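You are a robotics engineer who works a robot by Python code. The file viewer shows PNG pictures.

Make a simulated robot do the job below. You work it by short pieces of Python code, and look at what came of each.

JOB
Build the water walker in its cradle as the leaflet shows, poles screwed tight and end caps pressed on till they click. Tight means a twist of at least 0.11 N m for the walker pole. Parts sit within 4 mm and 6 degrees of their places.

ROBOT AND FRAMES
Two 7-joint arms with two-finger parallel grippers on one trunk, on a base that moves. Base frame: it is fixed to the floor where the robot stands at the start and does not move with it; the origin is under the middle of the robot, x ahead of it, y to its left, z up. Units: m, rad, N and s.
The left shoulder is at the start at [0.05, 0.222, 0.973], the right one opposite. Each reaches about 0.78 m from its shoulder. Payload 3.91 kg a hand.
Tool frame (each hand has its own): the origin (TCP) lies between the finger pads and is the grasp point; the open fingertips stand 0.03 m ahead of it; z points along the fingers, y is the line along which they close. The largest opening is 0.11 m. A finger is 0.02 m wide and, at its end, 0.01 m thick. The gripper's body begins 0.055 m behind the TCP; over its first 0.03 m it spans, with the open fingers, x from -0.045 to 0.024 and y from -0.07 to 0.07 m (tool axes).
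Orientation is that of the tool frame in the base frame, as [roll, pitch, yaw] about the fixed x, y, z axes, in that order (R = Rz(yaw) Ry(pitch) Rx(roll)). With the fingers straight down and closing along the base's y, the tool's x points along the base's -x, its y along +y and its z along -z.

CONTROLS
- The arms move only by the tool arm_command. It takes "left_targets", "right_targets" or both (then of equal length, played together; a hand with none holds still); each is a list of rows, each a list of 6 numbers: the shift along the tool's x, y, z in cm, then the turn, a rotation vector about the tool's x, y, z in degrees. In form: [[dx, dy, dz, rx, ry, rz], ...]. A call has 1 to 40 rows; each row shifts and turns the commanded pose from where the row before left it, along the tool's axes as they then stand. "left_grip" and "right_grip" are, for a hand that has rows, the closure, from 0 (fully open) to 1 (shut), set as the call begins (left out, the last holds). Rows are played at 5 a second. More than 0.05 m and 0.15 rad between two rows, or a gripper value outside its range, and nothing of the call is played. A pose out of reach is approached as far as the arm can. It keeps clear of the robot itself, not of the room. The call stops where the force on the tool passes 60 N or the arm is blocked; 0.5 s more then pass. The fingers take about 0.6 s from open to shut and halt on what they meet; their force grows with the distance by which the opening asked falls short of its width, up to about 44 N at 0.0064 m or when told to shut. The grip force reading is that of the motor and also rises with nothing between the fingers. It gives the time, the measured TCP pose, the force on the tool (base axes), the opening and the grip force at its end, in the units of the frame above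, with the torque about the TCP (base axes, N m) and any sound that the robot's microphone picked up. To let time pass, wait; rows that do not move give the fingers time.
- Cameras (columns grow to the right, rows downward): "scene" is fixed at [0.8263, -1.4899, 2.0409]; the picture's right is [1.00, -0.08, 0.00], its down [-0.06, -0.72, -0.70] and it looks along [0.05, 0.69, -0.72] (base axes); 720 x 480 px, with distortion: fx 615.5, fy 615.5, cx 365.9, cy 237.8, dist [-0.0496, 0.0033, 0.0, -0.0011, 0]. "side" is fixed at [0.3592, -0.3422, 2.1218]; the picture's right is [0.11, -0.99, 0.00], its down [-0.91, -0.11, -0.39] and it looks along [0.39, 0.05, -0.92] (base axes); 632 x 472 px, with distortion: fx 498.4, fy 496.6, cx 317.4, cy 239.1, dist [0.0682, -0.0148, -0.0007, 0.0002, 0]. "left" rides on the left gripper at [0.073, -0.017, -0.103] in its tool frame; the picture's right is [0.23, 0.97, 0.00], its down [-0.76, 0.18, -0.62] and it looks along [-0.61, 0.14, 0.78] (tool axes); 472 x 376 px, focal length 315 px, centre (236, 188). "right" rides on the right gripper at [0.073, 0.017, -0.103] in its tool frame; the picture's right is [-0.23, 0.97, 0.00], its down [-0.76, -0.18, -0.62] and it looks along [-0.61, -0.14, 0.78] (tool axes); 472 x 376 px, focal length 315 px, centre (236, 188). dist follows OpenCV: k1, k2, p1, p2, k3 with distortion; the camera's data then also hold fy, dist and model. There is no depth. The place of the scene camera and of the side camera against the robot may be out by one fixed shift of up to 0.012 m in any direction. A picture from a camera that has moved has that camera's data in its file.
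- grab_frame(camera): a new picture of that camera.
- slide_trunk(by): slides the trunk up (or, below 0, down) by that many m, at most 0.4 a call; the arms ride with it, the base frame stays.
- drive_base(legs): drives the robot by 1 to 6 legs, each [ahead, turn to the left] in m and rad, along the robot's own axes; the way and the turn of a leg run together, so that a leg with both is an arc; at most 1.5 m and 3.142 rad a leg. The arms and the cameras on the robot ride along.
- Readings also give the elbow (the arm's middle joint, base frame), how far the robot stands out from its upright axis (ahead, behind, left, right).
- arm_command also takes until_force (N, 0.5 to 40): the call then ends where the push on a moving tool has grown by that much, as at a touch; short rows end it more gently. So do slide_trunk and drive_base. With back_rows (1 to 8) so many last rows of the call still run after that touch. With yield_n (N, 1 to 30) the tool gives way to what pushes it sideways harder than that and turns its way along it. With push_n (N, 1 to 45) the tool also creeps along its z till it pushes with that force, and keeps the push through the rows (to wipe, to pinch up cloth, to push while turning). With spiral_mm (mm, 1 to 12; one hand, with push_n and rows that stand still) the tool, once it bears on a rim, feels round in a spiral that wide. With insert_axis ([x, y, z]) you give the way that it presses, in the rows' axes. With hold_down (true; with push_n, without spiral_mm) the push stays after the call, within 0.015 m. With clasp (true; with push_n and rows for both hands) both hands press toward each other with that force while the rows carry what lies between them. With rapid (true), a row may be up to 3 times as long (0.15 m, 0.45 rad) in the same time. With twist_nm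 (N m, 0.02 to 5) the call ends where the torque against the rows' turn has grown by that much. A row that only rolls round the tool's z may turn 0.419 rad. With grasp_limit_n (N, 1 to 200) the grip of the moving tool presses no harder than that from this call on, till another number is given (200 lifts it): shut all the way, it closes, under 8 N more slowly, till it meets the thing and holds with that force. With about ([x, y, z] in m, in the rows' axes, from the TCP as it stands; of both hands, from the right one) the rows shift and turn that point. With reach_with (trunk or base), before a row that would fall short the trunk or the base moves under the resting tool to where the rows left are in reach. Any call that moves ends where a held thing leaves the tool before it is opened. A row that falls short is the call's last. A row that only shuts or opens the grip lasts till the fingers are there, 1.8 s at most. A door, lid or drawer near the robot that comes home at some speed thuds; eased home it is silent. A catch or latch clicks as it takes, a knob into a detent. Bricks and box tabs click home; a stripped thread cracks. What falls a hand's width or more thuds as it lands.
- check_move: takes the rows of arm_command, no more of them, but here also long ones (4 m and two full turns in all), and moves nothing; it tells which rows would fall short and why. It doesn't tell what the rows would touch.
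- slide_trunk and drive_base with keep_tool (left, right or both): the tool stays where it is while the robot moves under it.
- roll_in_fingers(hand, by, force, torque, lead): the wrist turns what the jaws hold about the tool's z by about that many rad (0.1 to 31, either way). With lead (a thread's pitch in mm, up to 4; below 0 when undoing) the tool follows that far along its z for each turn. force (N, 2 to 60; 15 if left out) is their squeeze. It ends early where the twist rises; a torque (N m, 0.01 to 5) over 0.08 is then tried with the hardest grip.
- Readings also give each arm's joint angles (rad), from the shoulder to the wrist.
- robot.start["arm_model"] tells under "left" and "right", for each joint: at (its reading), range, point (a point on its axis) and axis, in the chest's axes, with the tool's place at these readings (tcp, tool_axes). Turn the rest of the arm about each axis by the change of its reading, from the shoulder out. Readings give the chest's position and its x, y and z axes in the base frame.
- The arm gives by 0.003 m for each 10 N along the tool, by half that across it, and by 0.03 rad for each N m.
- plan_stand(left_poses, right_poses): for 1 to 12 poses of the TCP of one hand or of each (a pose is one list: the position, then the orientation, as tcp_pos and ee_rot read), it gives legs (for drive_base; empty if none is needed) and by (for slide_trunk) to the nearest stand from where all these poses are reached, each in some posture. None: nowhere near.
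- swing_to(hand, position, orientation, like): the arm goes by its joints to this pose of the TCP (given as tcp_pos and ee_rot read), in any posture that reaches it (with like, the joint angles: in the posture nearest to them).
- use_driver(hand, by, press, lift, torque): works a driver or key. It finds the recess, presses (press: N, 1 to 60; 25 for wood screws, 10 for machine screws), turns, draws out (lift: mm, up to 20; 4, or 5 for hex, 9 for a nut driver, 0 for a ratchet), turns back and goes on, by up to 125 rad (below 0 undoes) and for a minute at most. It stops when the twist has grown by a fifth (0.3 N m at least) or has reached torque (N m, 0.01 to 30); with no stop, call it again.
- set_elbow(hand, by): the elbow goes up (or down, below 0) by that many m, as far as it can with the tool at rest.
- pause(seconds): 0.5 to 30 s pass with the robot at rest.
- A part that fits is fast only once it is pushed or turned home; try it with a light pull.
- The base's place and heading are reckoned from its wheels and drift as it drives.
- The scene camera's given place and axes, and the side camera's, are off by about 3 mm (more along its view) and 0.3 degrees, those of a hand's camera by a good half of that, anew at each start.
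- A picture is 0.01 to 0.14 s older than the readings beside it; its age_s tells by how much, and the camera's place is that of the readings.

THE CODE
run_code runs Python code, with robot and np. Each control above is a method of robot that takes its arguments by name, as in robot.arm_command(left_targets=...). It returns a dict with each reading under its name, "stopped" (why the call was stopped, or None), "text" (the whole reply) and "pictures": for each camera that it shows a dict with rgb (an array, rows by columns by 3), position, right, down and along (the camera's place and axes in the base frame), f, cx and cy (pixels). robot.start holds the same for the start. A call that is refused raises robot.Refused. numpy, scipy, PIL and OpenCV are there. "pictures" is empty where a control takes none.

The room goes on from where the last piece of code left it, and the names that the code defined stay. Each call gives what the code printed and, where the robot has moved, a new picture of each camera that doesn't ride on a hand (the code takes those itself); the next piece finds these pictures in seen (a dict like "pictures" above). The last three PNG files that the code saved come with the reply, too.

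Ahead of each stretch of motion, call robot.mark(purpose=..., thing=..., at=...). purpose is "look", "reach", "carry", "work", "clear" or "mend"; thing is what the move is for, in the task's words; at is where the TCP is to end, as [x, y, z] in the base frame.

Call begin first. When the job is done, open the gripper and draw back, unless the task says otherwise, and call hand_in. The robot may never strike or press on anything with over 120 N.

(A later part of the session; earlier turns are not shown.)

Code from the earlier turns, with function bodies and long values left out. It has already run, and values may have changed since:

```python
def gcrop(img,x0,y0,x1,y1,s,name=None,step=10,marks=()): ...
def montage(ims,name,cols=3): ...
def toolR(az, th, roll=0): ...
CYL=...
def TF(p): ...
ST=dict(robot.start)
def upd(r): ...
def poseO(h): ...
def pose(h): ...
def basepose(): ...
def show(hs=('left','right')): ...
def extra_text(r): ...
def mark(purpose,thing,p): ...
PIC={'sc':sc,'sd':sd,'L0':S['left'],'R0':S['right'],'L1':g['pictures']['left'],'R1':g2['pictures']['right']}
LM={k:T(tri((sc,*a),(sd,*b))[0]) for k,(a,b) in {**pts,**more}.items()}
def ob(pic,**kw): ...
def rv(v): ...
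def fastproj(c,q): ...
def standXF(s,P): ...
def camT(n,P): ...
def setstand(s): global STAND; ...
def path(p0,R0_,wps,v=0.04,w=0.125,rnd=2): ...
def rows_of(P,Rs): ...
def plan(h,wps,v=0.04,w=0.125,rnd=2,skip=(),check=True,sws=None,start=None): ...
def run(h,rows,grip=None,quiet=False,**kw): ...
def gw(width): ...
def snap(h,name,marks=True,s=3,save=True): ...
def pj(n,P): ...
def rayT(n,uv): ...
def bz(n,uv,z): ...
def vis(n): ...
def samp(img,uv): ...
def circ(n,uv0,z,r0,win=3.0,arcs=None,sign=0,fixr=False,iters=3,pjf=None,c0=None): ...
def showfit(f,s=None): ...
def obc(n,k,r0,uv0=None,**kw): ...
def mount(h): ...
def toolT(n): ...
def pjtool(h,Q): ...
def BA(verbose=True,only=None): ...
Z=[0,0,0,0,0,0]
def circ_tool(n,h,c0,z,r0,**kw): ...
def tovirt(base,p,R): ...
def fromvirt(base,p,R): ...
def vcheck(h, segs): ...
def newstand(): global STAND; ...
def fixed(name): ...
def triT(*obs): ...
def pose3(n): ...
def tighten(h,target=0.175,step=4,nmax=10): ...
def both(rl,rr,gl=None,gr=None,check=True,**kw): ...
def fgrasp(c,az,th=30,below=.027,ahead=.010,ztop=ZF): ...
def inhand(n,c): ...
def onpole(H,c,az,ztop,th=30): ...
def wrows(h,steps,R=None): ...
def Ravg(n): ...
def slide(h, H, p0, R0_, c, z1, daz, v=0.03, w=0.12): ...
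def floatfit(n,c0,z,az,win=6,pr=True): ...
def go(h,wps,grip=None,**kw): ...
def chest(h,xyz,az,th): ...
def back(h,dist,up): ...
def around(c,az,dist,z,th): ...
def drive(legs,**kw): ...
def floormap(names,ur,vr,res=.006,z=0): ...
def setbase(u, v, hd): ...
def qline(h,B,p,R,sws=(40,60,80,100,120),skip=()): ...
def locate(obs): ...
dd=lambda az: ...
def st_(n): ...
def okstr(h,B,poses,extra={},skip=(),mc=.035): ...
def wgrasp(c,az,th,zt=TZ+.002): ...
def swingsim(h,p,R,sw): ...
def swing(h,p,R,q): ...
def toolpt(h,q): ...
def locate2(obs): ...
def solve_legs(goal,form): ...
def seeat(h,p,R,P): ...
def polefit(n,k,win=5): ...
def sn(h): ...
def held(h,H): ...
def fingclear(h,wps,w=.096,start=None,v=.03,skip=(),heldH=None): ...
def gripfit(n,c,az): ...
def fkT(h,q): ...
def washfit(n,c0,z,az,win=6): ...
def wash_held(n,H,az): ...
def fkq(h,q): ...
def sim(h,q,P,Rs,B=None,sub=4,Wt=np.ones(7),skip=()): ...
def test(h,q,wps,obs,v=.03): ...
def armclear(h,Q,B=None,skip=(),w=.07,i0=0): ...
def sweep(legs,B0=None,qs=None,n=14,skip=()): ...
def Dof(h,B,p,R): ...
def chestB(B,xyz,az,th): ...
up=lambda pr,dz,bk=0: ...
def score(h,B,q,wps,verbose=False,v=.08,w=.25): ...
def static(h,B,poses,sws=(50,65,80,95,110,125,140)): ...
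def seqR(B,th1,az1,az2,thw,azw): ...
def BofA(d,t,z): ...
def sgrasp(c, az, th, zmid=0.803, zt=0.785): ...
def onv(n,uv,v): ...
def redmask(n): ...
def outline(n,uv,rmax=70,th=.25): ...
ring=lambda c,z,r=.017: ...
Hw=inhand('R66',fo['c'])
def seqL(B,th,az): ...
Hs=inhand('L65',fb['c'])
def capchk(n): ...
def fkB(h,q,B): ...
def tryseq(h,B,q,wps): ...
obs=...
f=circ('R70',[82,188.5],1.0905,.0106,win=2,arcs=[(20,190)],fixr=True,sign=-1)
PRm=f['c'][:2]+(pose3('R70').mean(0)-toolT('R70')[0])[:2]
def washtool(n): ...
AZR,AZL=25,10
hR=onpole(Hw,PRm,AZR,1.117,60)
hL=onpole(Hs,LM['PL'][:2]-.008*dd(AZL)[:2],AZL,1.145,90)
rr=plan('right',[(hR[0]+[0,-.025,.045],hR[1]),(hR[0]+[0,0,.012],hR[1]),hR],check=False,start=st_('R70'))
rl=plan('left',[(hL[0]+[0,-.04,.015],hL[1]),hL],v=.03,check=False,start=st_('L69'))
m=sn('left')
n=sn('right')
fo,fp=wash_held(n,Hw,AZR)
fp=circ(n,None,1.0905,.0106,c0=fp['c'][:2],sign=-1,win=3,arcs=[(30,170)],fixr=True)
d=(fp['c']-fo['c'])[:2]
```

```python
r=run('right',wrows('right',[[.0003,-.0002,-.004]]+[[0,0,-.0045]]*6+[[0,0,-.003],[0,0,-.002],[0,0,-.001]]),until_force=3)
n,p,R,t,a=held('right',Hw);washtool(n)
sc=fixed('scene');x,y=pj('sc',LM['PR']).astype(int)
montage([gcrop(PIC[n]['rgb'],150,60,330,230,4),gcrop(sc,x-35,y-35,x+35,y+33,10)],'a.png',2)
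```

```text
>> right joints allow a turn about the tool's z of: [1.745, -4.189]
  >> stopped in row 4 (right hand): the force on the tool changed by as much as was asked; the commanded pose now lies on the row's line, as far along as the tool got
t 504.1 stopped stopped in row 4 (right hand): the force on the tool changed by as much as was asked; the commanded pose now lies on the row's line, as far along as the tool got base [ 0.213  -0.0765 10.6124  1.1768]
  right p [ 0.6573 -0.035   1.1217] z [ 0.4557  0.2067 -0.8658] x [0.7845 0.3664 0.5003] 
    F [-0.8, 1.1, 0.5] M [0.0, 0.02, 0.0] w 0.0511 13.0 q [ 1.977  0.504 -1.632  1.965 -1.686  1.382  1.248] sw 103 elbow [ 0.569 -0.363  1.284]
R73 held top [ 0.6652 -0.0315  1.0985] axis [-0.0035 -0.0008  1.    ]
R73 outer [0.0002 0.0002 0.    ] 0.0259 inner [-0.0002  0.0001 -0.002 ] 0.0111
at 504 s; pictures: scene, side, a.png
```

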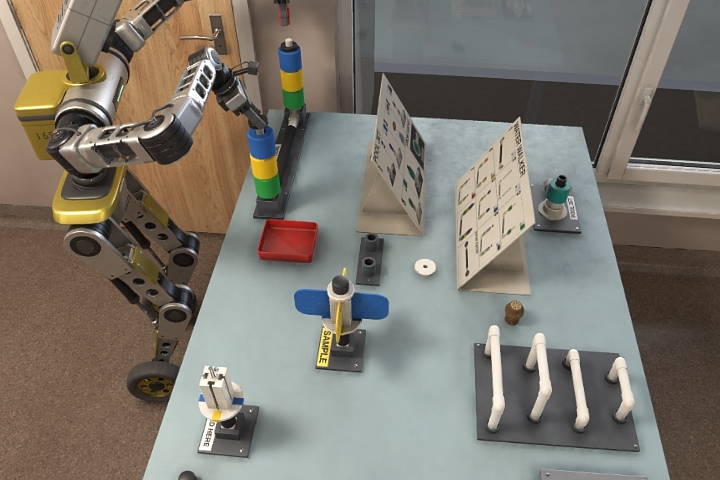

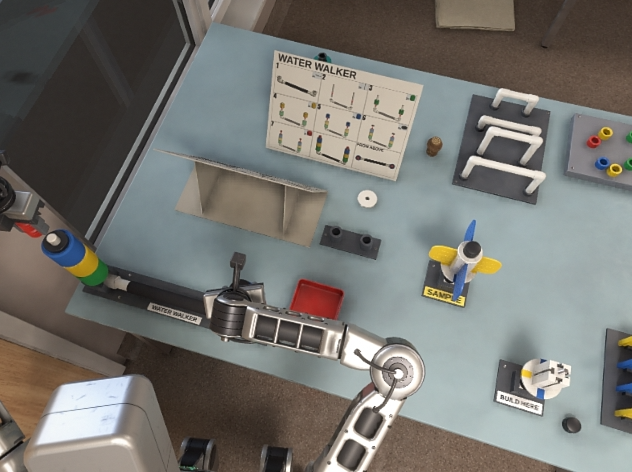

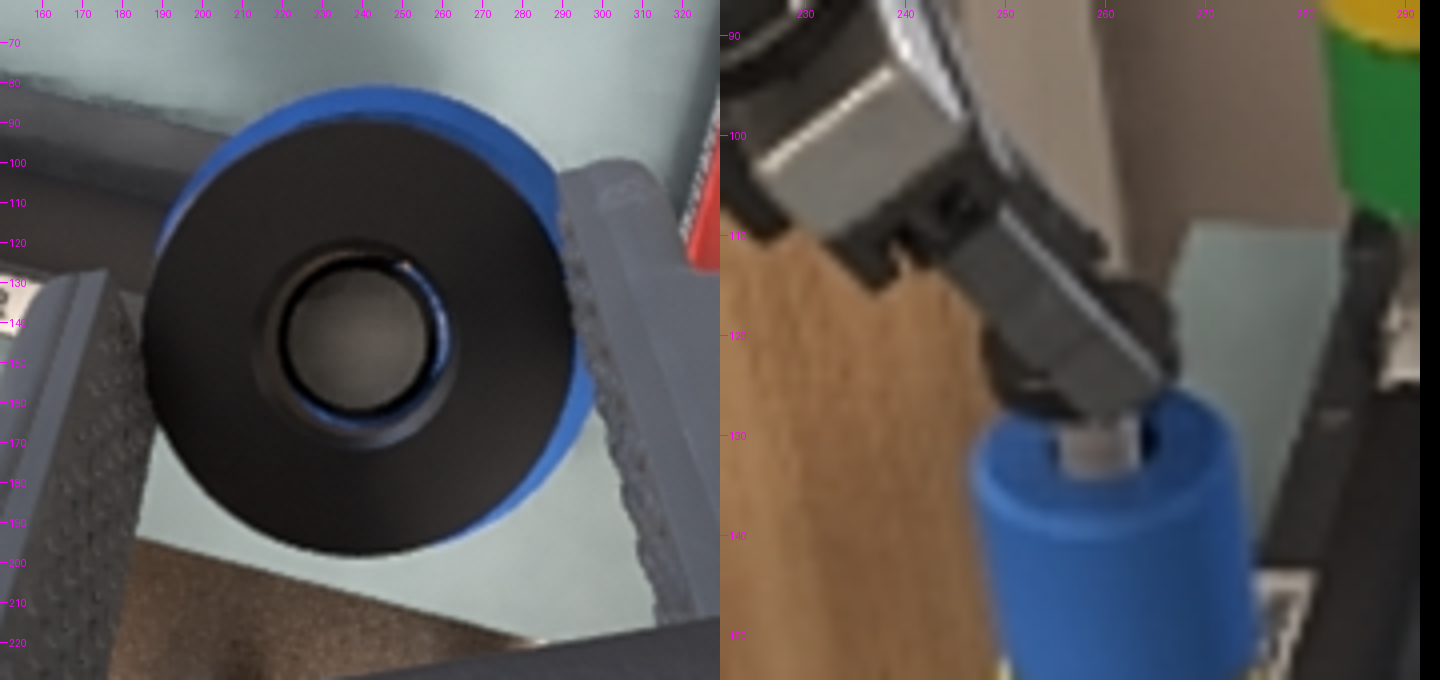

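```python
n='R73';p,R=toolT(n);t=p+R@Hw[0]
fp=circ(n,[238.3,144],1.0925,.0088,win=2,sign=-1);d=(fp['c']-t)[:2];print(fp['c'],fp['r'],fp['rms'],d)
assert np.linalg.norm(d)<.003
r=run('right',wrows('right',[[*d*1.15,-.0005]]+[[0,0,-.0045]]*5+[[0,0,-.003],[0,0,-.002]]),until_force=4)
n,p,R,t,a=held('right',Hw);washtool(n)
sc=fixed('scene');x,y=pj('sc',LM['PR']).astype(int)
montage([gcrop(PIC[n]['rgb'],150,60,330,230,4),gcrop(sc,x-35,y-35,x+35,y+33,10)],'a.png',2)
```

```text
[ 0.6647 -0.0307  1.0925] 0.008637403795188464 0.09438299221452376 [0.0003 0.0004]
  >> right joints allow a turn about the tool's z of: [1.745, -4.189]
t 505.9 stopped None base [ 0.2129 -0.0766 10.6124  1.1768]
  right p [ 0.6588 -0.0337  1.097 ] z [ 0.4556  0.2089 -0.8653] x [0.784  0.3662 0.5012] 
    F [0.7, -0.7, 1.7] M [-0.07, 0.03, -0.02] w 0.0512 12.7 q [ 1.93   0.506 -1.667  1.993 -1.754  1.351  1.283] sw 102 elbow [ 0.575 -0.362  1.27 ]
R74 held top [ 0.6663 -0.0308  1.0729] axis [-0.0045 -0.0016  1.    ]
R74 outer [0.0003 0.0002 0.    ] 0.0258 inner [ 0.0001 -0.0009 -0.002 ] 0.0115
at 506 s; pictures: scene, side, a.png
```

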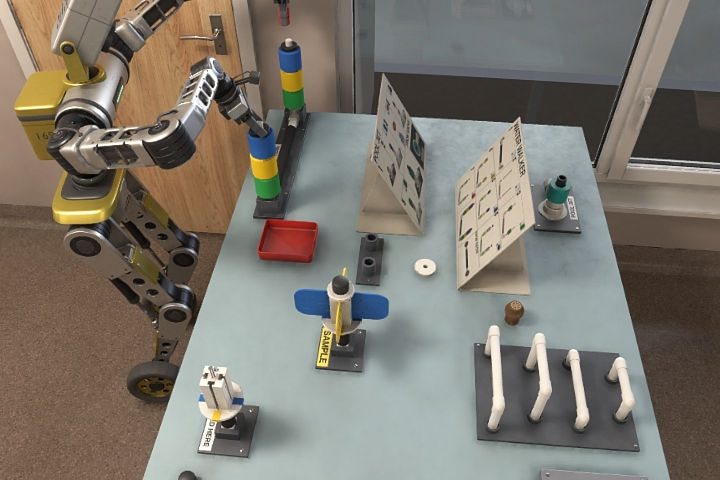

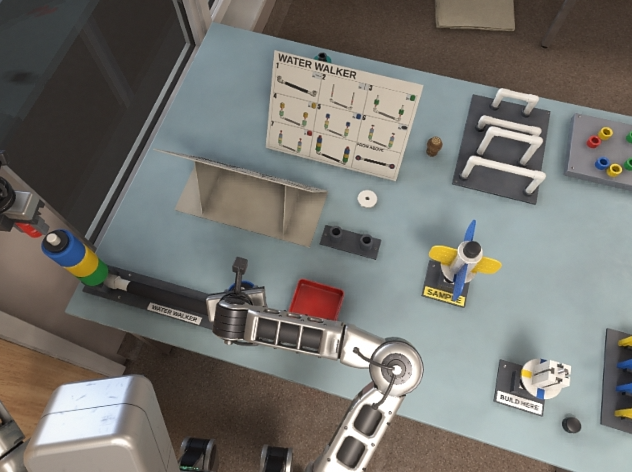

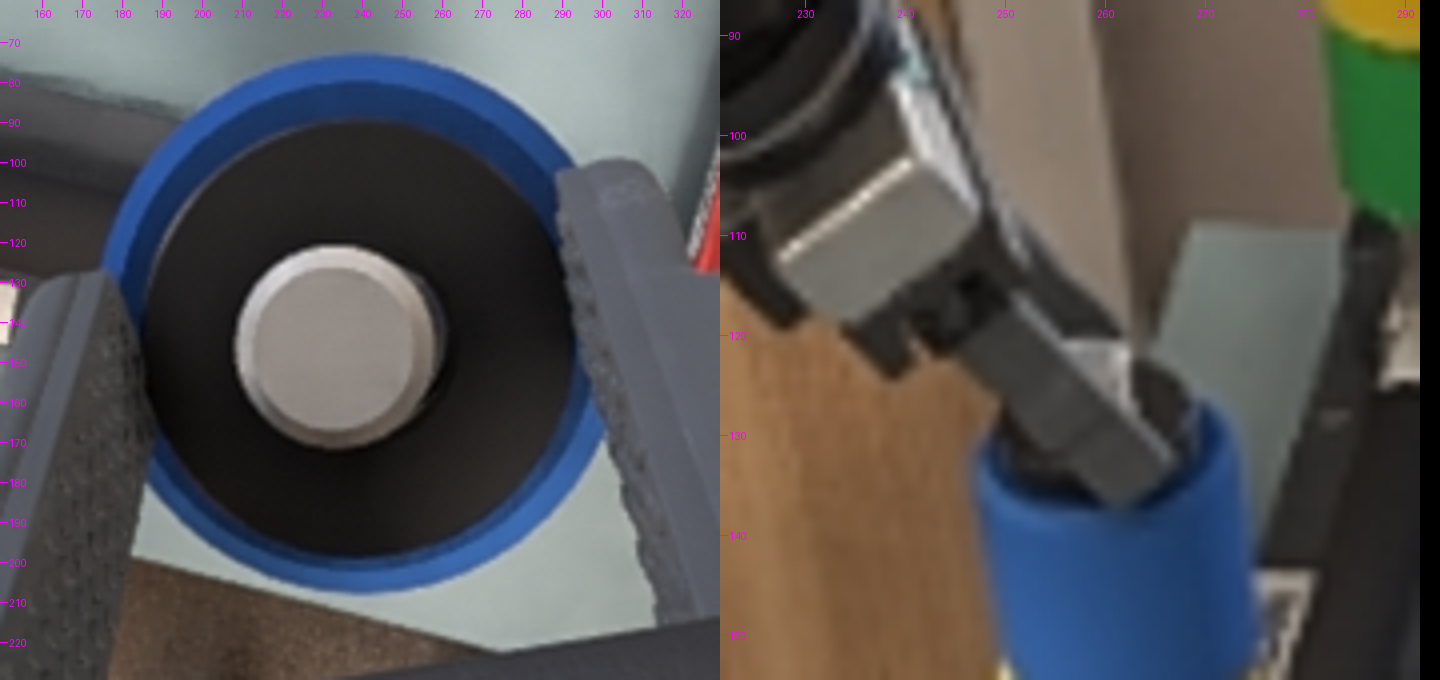

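```python
CYL['WR']=(*LM['PR'][:2],.026,1.072)
endR=(np.array([.64,-.27,1.19]),toolR(55,20))
wps=[up(pose('right'),.06,.01),endR]
P,Rs=path(*pose('right'),wps);Q,e=sim('right',np.array(ST['right_joint angles']),P,Rs);cl=armclear('right',Q,w=.07,i0=1);print(e,Q[-1].round(2),cl,seeat('right',*endR,LM['PR']))
assert cl[1][0]>.012 and cl[2]>.02 and e<.002
mark('clear','washer',endR[0])
r=run('right',[Z],grip=gw(.07),quiet=True)
r=go('right',wps,check=False)
n=sn('right');gcrop(PIC[n]['rgb'],0,0,472,280,2.5,'a.png',step=20)
m=sn('left');f1=circ(m,[238.5,75],1.0905,.0106,win=2,sign=-1,arcs=[(80,290)]);f2=circ(m,[238.5,76.5],1.0925,.0087,win=1.5,sign=-1,arcs=[(-70,100)]);fc=capchk(m)
for f in(f1,f2):print(f['c'],f['r'],f['rms'])
print(m,pose3(m),toolT(m)[1]@Hs[1],st_(m)[1]@Hs[1]);gcrop(PIC[m]['rgb'],190,30,290,130,8,'b.png',marks=np.vstack([f1['E'],f2['E'],fc['E']]))
```

```text
0.0003482567800558381 [ 1.92  1.77 -1.56  2.29 -1.04  0.7  -0.35] ((0.18, 'PR', 1), (0.024, 'PR', 1), 0.036) [134.9639  79.2973]
  >> right joints allow a turn about the tool's z of: [1.745, -4.189]
  >> right joints allow a turn about the tool's z of: [5.061, -2.618]
t 509.3 stopped None base [ 0.2135 -0.0764 10.6181  1.176 ]
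  right p [ 0.6378 -0.2679  1.1919] z [ 0.5435  0.7671 -0.3408] x [0.1969 0.2782 0.9401] 
    F [0.0, -0.1, -0.1] M [0.0, 0.0, 0.0] w 0.0702 0.1 q [ 1.892  1.778 -1.52   2.295 -1.04   0.698 -0.337] sw 77 elbow [ 0.318 -0.583  1.165]
L71 tool c [0.0005 0.0001 0.0344] r 0.0170 rms 0.14
[0.6658 0.4091 1.0905] 0.01072911414145332 0.08881527912245751
[0.6649 0.4079 1.0925] 0.009815060132833207 0.3162985115213925
L71 [[0.6575 0.4092 1.1804]
 [0.6587 0.4085 1.1793]
 [0.658  0.4088 1.1799]] [-0.0023 -0.0024  1.    ] [-0.0014 -0.0031  1.    ]
at 509 s; pictures: scene, side, a.png, b.png
```

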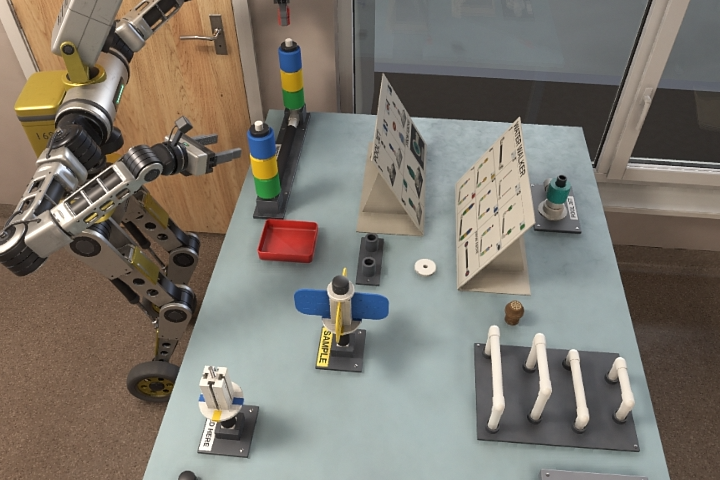

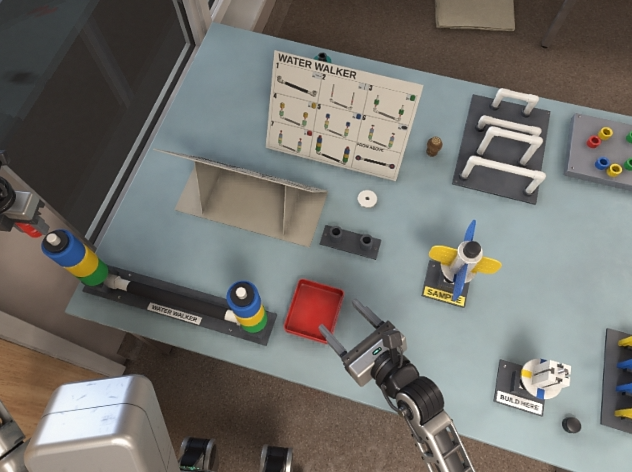

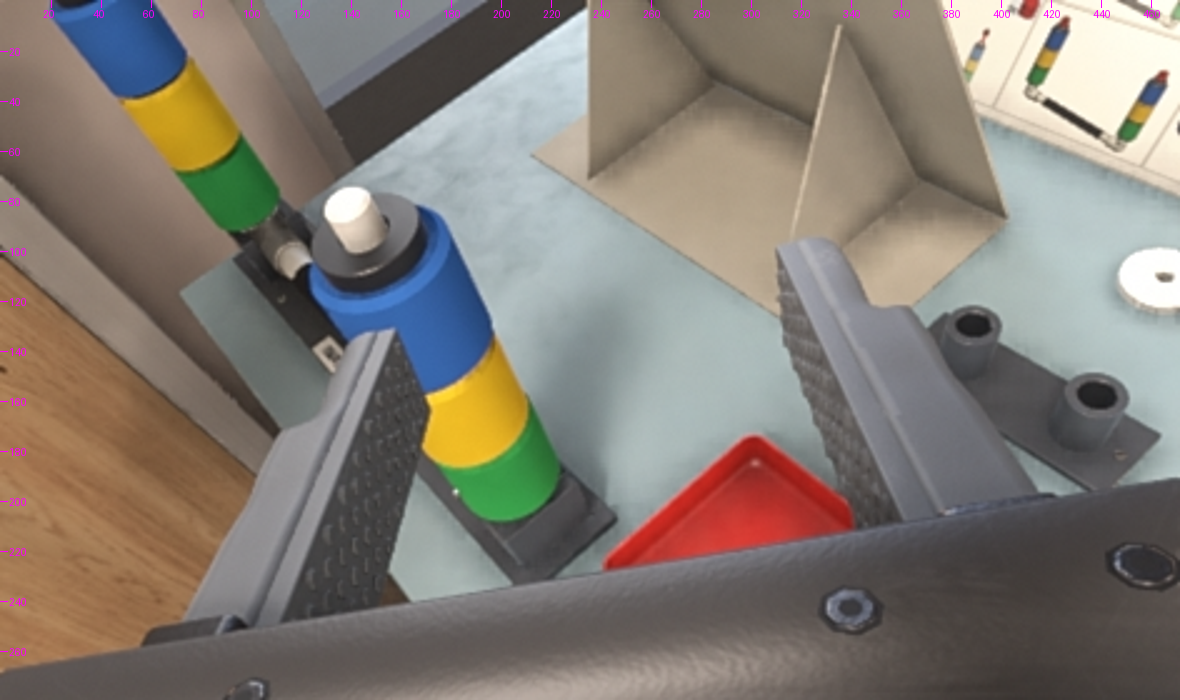

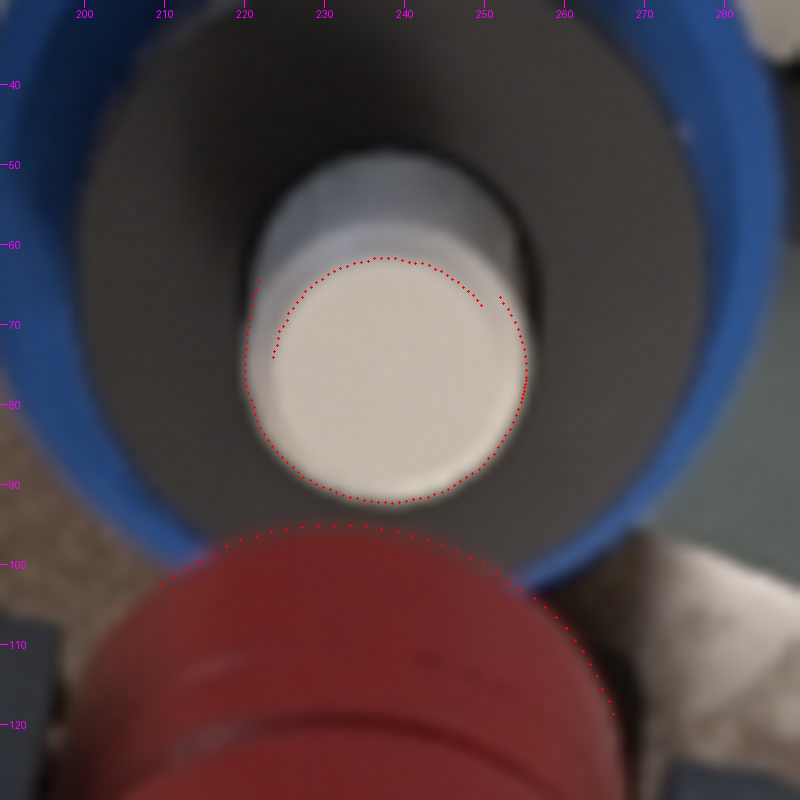

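```python
PLm=f1['c'][:2];Hs=(np.array([.0004,.0001,.0344]),Hs[1])
fw0=circ('L71',None,1.0715,.026,c0=PLm,win=3,sign=1,arcs=[(60,150),(230,300)]);print('washer',fw0['c'],fw0['r'],fw0['rms'])
fb0=circ('L71',None,1.0715,.0106,c0=PLm,win=2,sign=-1,arcs=[(-60,70)],fixr=True);print('pole foot',fb0['c'],fb0['r'],fb0['rms'])
mark('carry','end cap',onpole(Hs,PLm,AZL,1.075,90)[0])
rows=plan('left',[onpole(Hs,PLm,AZL,1.115,90),onpole(Hs,PLm,AZL,1.0985,90)],v=.015,rnd=1,start=toolT('L71'),check=False)
r=run('left',rows)
m=sn('left');p,R=toolT(m);t=p+R@Hs[0];print(m,'cap foot',t,R@Hs[1],pose3(m))
fw=circ(m,None,1.0715,.026,c0=PLm,win=3,sign=1,arcs=[(60,110),(270,300)],fixr=True);print('washer',fw['c'],fw['r'],fw['rms'])
fb=circ(m,None,1.0715,.0106,c0=PLm,win=3,sign=-1,arcs=[(-30,40)],fixr=True);print('pole foot',fb['c'],fb['r'],fb['rms'])
sc=fixed('scene');x,y=pj('sc',LM['PL']).astype(int);sd=fixed('side');x2,y2=pj('sd',LM['PL']).astype(int)
montage([gcrop(PIC[m]['rgb'],160,20,310,170,5,marks=np.vstack([pj(m,ring(fw0['c'],1.0715,fw0['r'])),pj(m,ring(fb0['c'],1.0715,.0106))])),gcrop(sc,x-25,y-25,x+25,y+25,15),gcrop(sd,x2-25,y2-25,x2+25,y2+25,15)],'a.png',2)
```

```text
washer [0.6662 0.4086 1.0715] 0.02706231849748385 0.16904242644424594
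pole foot [0.6655 0.4088 1.0715] 0.0106 0.09770803767526548
  >> left joints allow a turn about the tool's z of: [3.142, -2.793]
t 510.7 stopped None base [ 0.2135 -0.0763 10.6124  1.176 ]
  left p [0.6646 0.4083 1.1334] z [-0.0047  0.0038 -1.    ] x [ 0.9847  0.1741 -0.004 ] 
    F [-0.1, -0.1, 0.3] M [0.01, 0.0, -0.01] w 0.0334 24.8 q [ 1.965  0.803 -1.773  0.995 -1.393  1.792  0.171] sw 93 elbow [0.384 0.389 1.256]
L72 cap foot [0.6653 0.4086 1.0995] [-0.0011 -0.0056  1.    ] [[0.6646 0.4083 1.1334]
 [0.6665 0.407  1.133 ]
 [0.665  0.4084 1.1339]]
washer [0.6644 0.4084 1.0715] 0.026 0.30143235259382967
pole foot [0.6649 0.4096 1.0715] 0.0106 0.04290597361821584
at 511 s; pictures: scene, side, a.png
```

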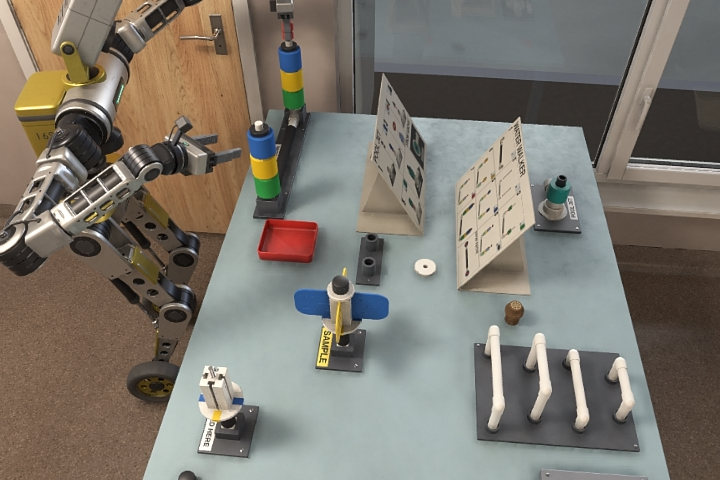

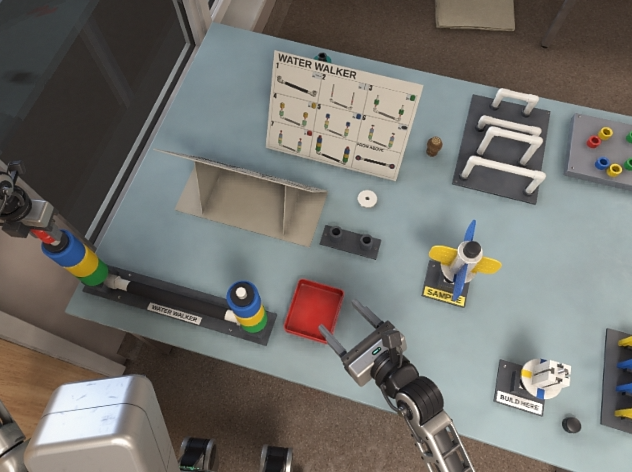

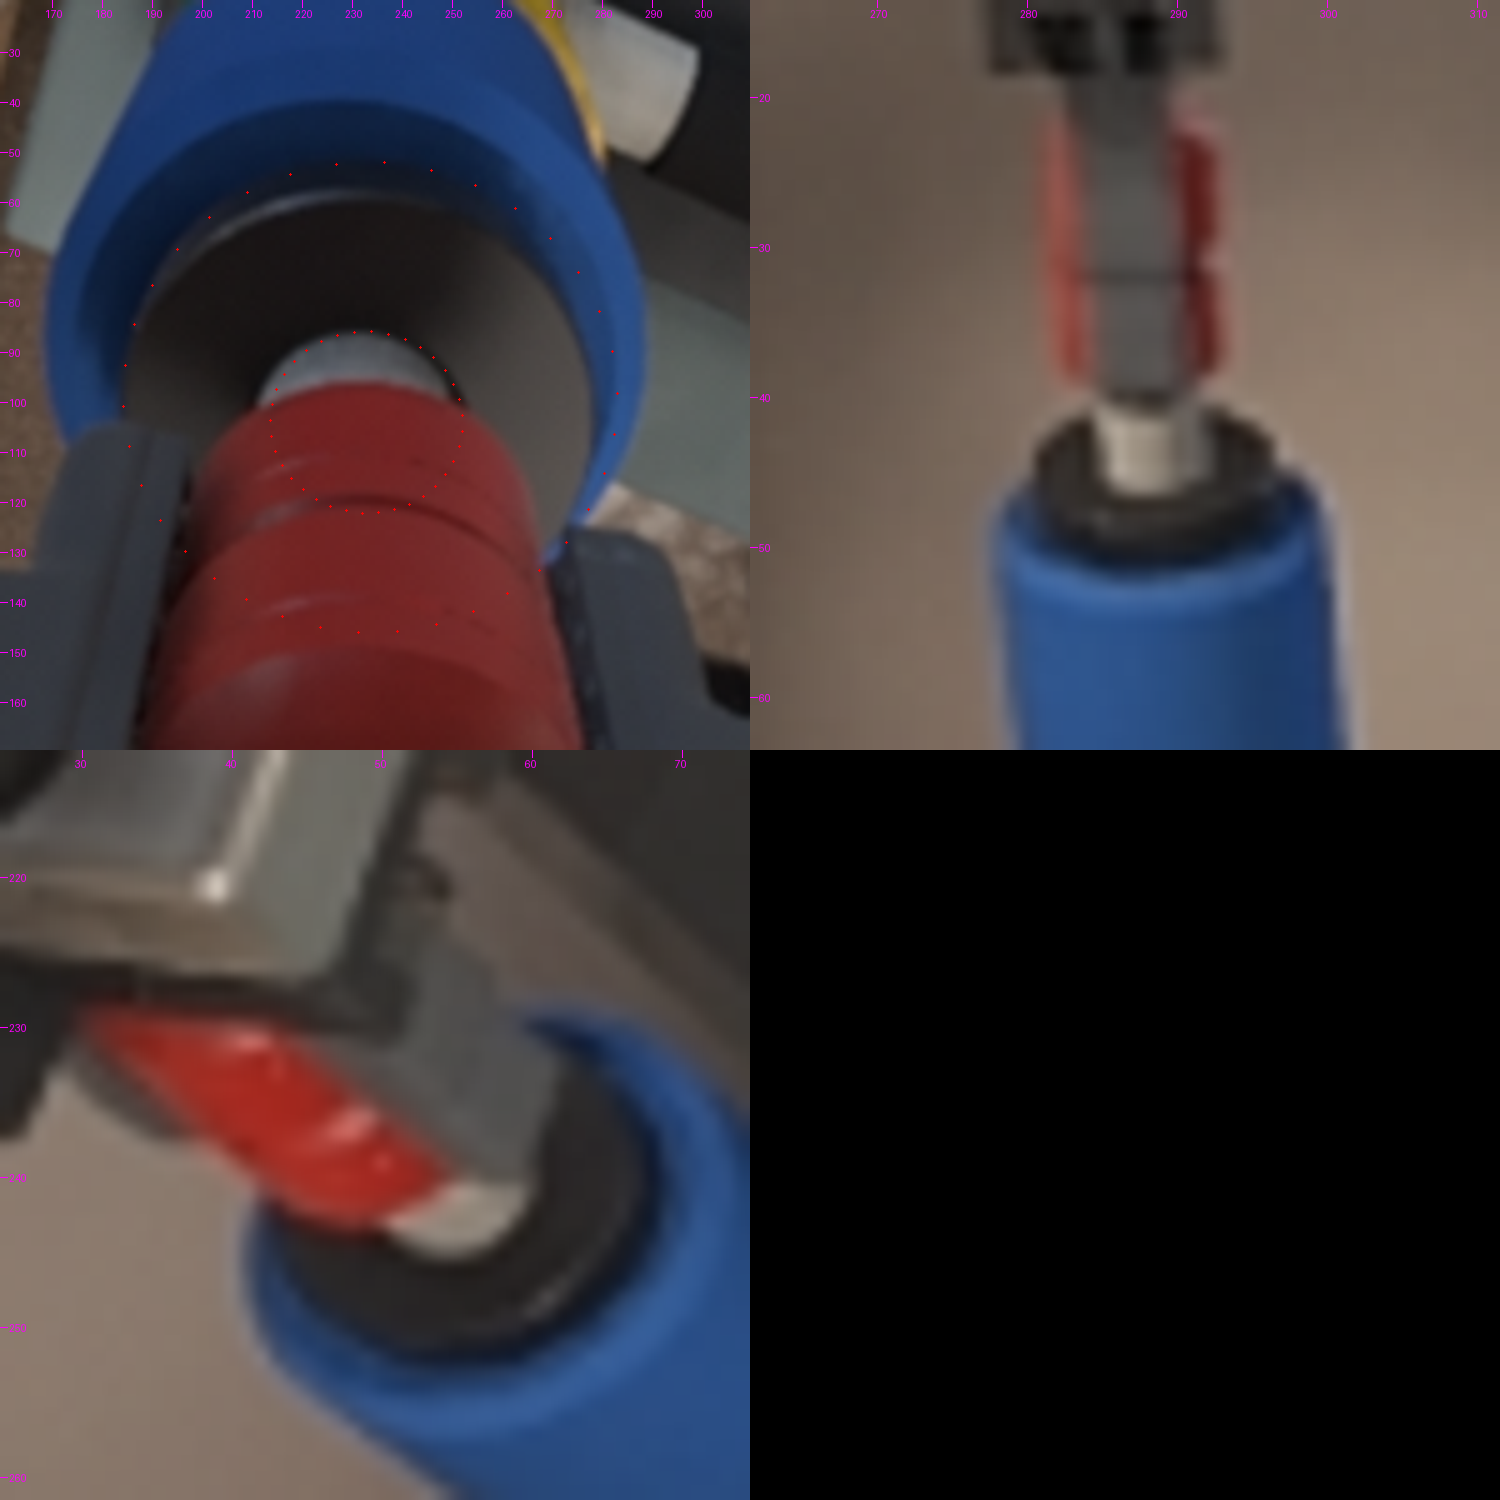

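```python
mark('work','end cap',onpole(Hs,PLm,AZL,1.075,90)[0])
r=run('left',wrows('left',[[0,.0012,-.003]]+[[0,0,-.003]]*9),grip=1,until_force=5,grasp_limit_n=200)
def capstate(k='PL',H=None,az=None):
    H=H or Hs;az=AZL if az is None else az
    m=sn('left');p,R=toolT(m);t=p+R@H[0];print(m,'cap foot',t,'mean z %.4f'%(pose3(m).mean(0)[2]-H[0][2]),R@H[1]);circ_tool(m,'left',H[0][:2],H[0][2],.017,arcs=[(-50,60)],win=5,fixr=True)
    sc=fixed('scene');x,y=pj('sc',LM[k]).astype(int);sd=fixed('side');x2,y2=pj('sd',LM[k]).astype(int)
    ims=[gcrop(PIC[m]['rgb'],140,40,330,230,3),gcrop(sc,x-24,y-24,x+24,y+24,12),gcrop(sd,x2-24,y2-24,x2+24,y2+24,12)]
    if k=='PR': n=sn('right');x,y=pj(n,LM[k]).astype(int);ims.append(gcrop(PIC[n]['rgb'],x-45,y-45,x+50,y+50,6))
    montage(ims,'a.png',len(ims) if len(ims)<4 else 2);return m
m=capstate()
```

```text
>> left joints allow a turn about the tool's z of: [3.142, -2.793]
  >> heard: snap
  >> stopped in row 9 (left hand): the force on the tool changed by as much as was asked; the commanded pose now lies on the row's line, as far along as the tool got
t 513.0 stopped stopped in row 9 (left hand): the force on the tool changed by as much as was asked; the commanded pose now lies on the row's line, as far along as the tool got base [ 0.2135 -0.0766 10.6124  1.176 ]
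  left p [0.6655 0.4101 1.11  ] z [-0.0042  0.0009 -1.    ] x [ 0.9847  0.1741 -0.004 ] 
    F [-0.2, -2.3, -0.1] M [-0.11, 0.0, 0.01] w 0.0335 42.6 q [ 1.925  0.829 -1.773  1.03  -1.4    1.749  0.18 ] sw 93 elbow [0.384 0.394 1.246]
L73 cap foot [0.6649 0.4107 1.0759] mean z 1.0759 [-0.0022 -0.0016  1.    ]
L73 tool c [0.0006 0.0001 0.0344] r 0.0170 rms 0.05
at 513 s; pictures: scene, side, a.png
```

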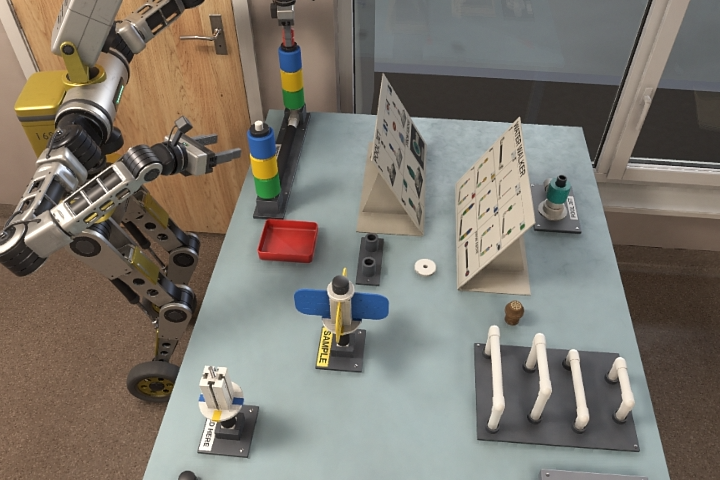

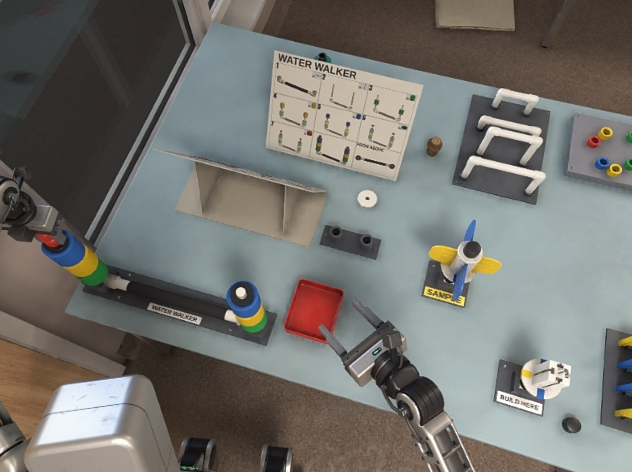

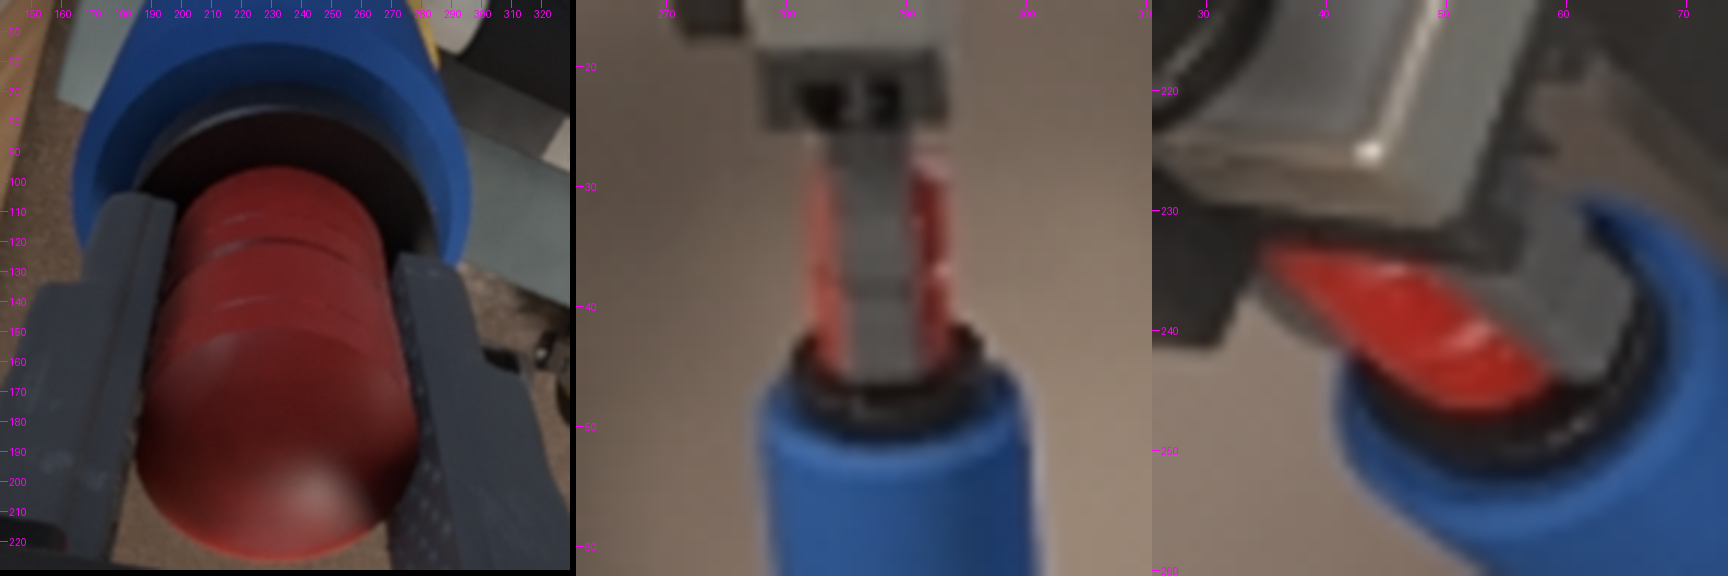

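```python
r=run('left',wrows('left',[[0,-.0002,-.002]]+[[0,0,-.002]]*4),until_force=16)
m=capstate()
```

```text
>> left joints allow a turn about the tool's z of: [3.142, -2.793]
  >> stopped in row 5 (left hand): the force on the tool changed by as much as was asked; the commanded pose now lies on the row's line, as far along as the tool got
t 514.9 stopped stopped in row 5 (left hand): the force on the tool changed by as much as was asked; the commanded pose now lies on the row's line, as far along as the tool got base [ 0.2132 -0.0769 10.6124  1.1758]
  left p [0.6656 0.4102 1.1097] z [-0.0006  0.0035 -1.    ] x [0.9847 0.1741 0.    ] 
    F [-0.8, -3.3, 1.3] M [-0.02, -0.03, 0.02] w 0.0335 42.4 q [ 1.923  0.831 -1.77   1.031 -1.403  1.747  0.182] sw 93 elbow [0.384 0.394 1.246]
L74 cap foot [0.6674 0.41   1.0759] mean z 1.0757 [-0.0039 -0.0016  1.    ]
L74 tool c [0.0005 0.0001 0.0344] r 0.0170 rms 0.05
at 515 s; pictures: scene, side, a.png
```

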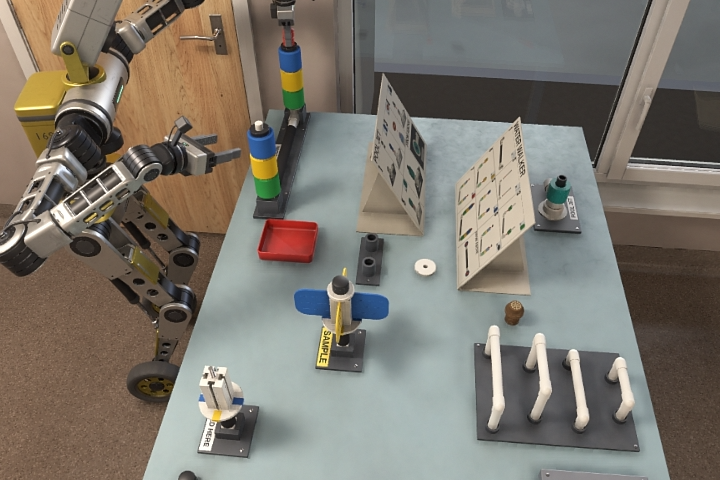

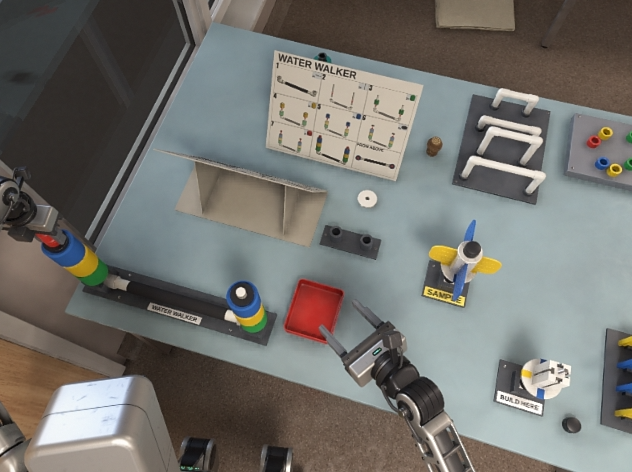

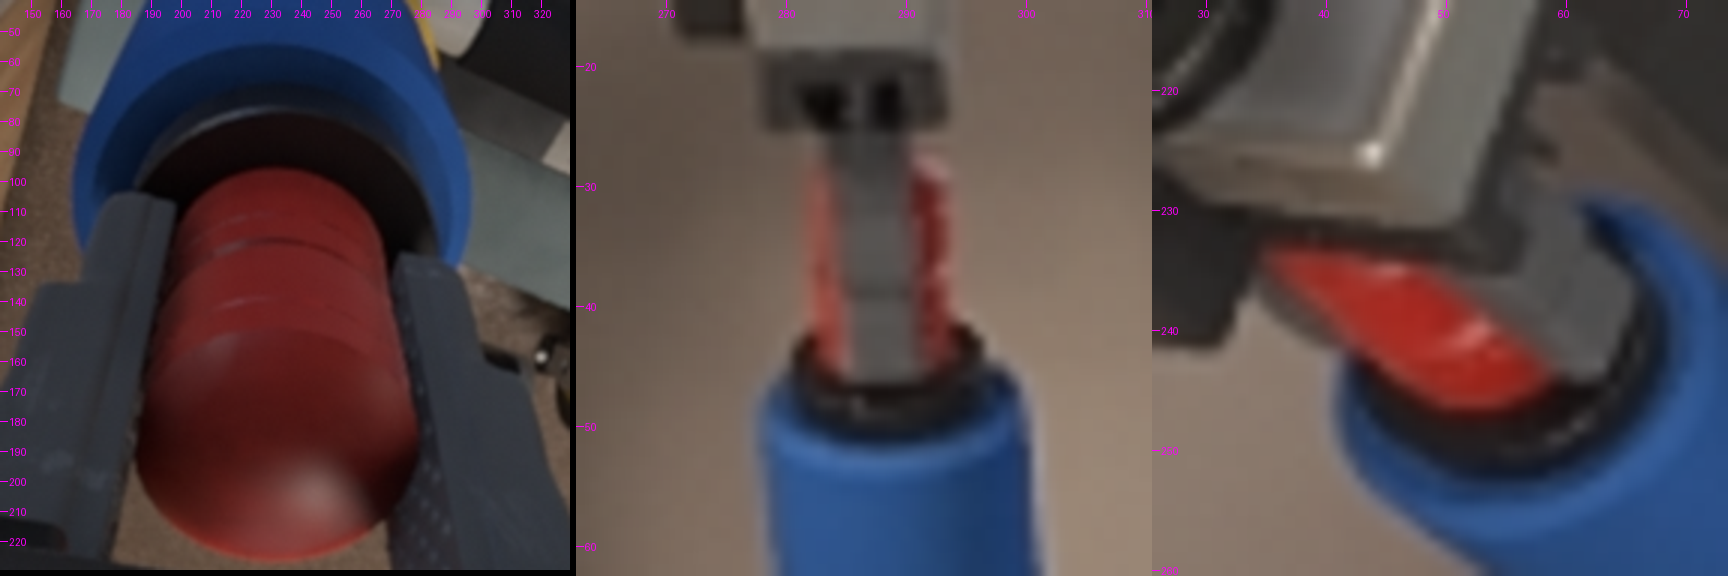

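```python
r=run('left',wrows('left',[[0,-.0004,.001]]+[[0,0,.001]]*3),until_force=5)
m=capstate()
```

```text
>> left joints allow a turn about the tool's z of: [3.142, -2.793]
  >> stopped in row 4 (left hand): the force on the tool changed by as much as was asked; the commanded pose now lies on the row's line, as far along as the tool got
t 516.5 stopped stopped in row 4 (left hand): the force on the tool changed by as much as was asked; the commanded pose now lies on the row's line, as far along as the tool got base [ 0.2136 -0.0764 10.6181  1.1761]
  left p [0.6656 0.41   1.1098] z [-0.0044  0.0019 -1.    ] x [ 0.9849  0.1731 -0.004 ] 
    F [-0.2, -0.5, -1.9] M [-0.01, 0.01, 0.01] w 0.0335 42.8 q [ 1.923  0.831 -1.77   1.033 -1.403  1.751  0.183] sw 93 elbow [0.384 0.394 1.246]
L75 cap foot [0.6649 0.4116 1.0771] mean z 1.0761 [-0.0009 -0.002   1.    ]
L75 tool c [0.0005 0.     0.0344] r 0.0170 rms 0.07
at 516 s; pictures: scene, side, a.png
```

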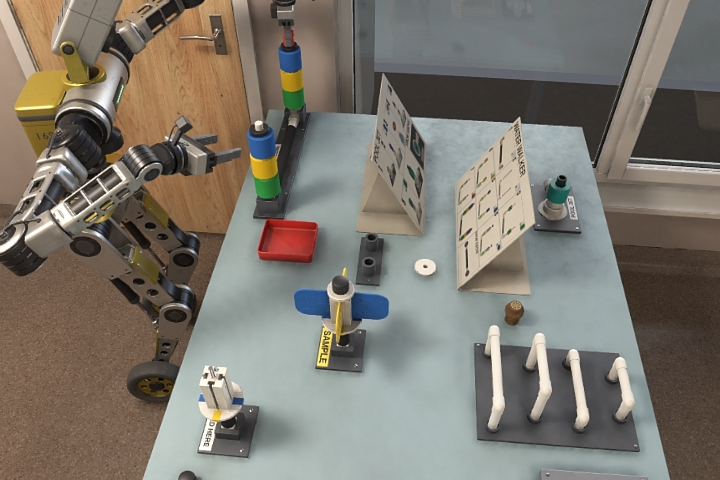

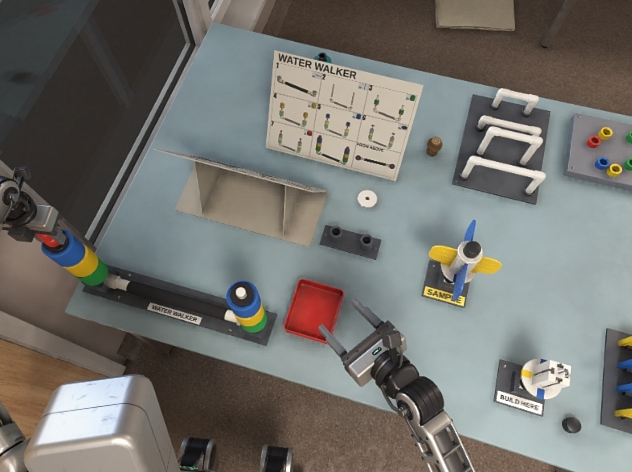

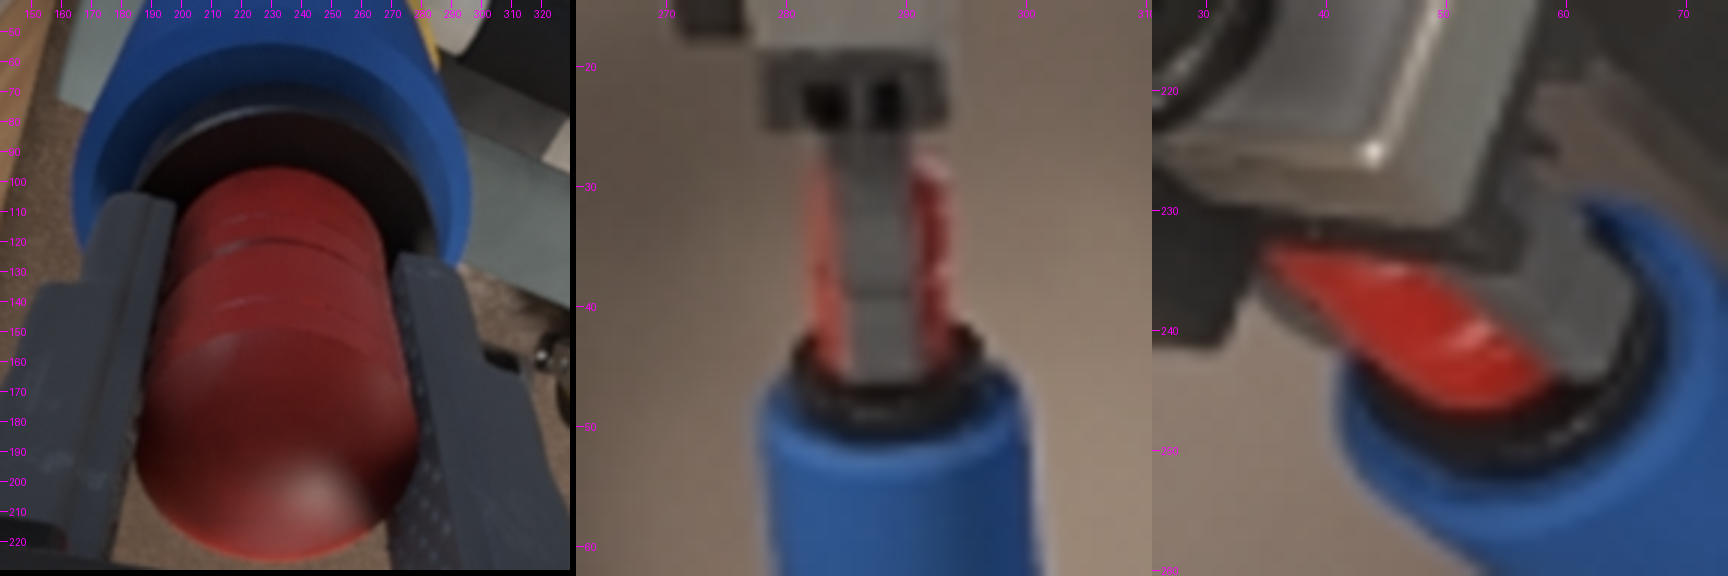

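```python
mark('reach','end cap',pose('left')[0]+[0,0,.026])
r=run('left',[Z],grip=gw(.040),grasp_limit_n=20)
m0=sn('left')
print('change',np.abs(redmask(m0)[150:222,195:268]-redmask('L75')[150:222,195:268]).mean())
ft0=circ_tool('L75','left',[0,0],-.0126,.017,arcs=[(120,240)],win=4,fixr=True);ft1=circ_tool(m0,'left',[0,0],-.0126,.017,arcs=[(120,240)],win=8,fixr=True)
assert np.linalg.norm(ft0['c']-ft1['c'])<.002 and r['left_grip_width']>.037
r=run('left',wrows('left',[[0,0,.007],[0,0,.012],[0,0,.007]]),quiet=True)
m1=sn('left');fA=circ_tool(m1,'left',[0,0],.0134,.017,arcs=[(110,250)],win=6);print(pose3(m1))
assert np.linalg.norm(fA['c'][:2])<.004
r=run('left',[Z],grip=1,grasp_limit_n=25)
m2=sn('left');fB=circ_tool(m2,'left',[0,0],.0134,.017,arcs=[(115,245)],win=6);print(m2,pose3(m2))
montage([gcrop(PIC[m]['rgb'],160,50,310,230,4) for m in(m0,m1,m2)],'a.png',3)
```

```text
>> left joints allow a turn about the tool's z of: [3.142, -2.793]
t 517.0 stopped None base [ 0.2135 -0.0764 10.6181  1.1761]
  left p [0.666  0.4102 1.1096] z [-0.0024  0.0022 -1.    ] x [ 0.9849  0.1731 -0.002 ] 
    F [-0.4, 1.1, -0.1] M [0.01, -0.01, 0.02] w 0.0403 0.0 q [ 1.923  0.829 -1.768  1.031 -1.405  1.751  0.182] sw 93 elbow [0.384 0.394 1.246]
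change 0.0460788472355589
L75 tool c [-0.001   0.0006 -0.0126] r 0.0170 rms 0.36
L76 tool c [-0.0006  0.0016 -0.0126] r 0.0170 rms 0.36
  >> left joints allow a turn about the tool's z of: [3.142, -2.793]
L77 tool c [-0.0001 -0.0003  0.0134] r 0.0167 rms 0.10
[[0.6661 0.4101 1.1361]
 [0.6663 0.4079 1.1366]
 [0.6653 0.4099 1.1367]]
  >> left joints allow a turn about the tool's z of: [3.142, -2.793]
t 518.9 stopped None base [ 0.2135 -0.0763 10.6124  1.176 ]
  left p [0.6662 0.4101 1.1362] z [-0.0044  0.0019 -1.    ] x [ 0.9849  0.1731 -0.004 ] 
    F [0.3, 0.3, -0.3] M [0.02, -0.02, -0.02] w 0.0332 25.9 q [ 1.962  0.799 -1.756  0.981 -1.401  1.806  0.164] sw 92 elbow [0.388 0.384 1.258]
L78 tool c [-0.0001  0.0004  0.0134] r 0.0165 rms 0.11
L78 [[0.6662 0.4101 1.1362]
 [0.6664 0.4079 1.1366]
 [0.6653 0.4099 1.1368]]
at 519 s; pictures: scene, side, a.png
```

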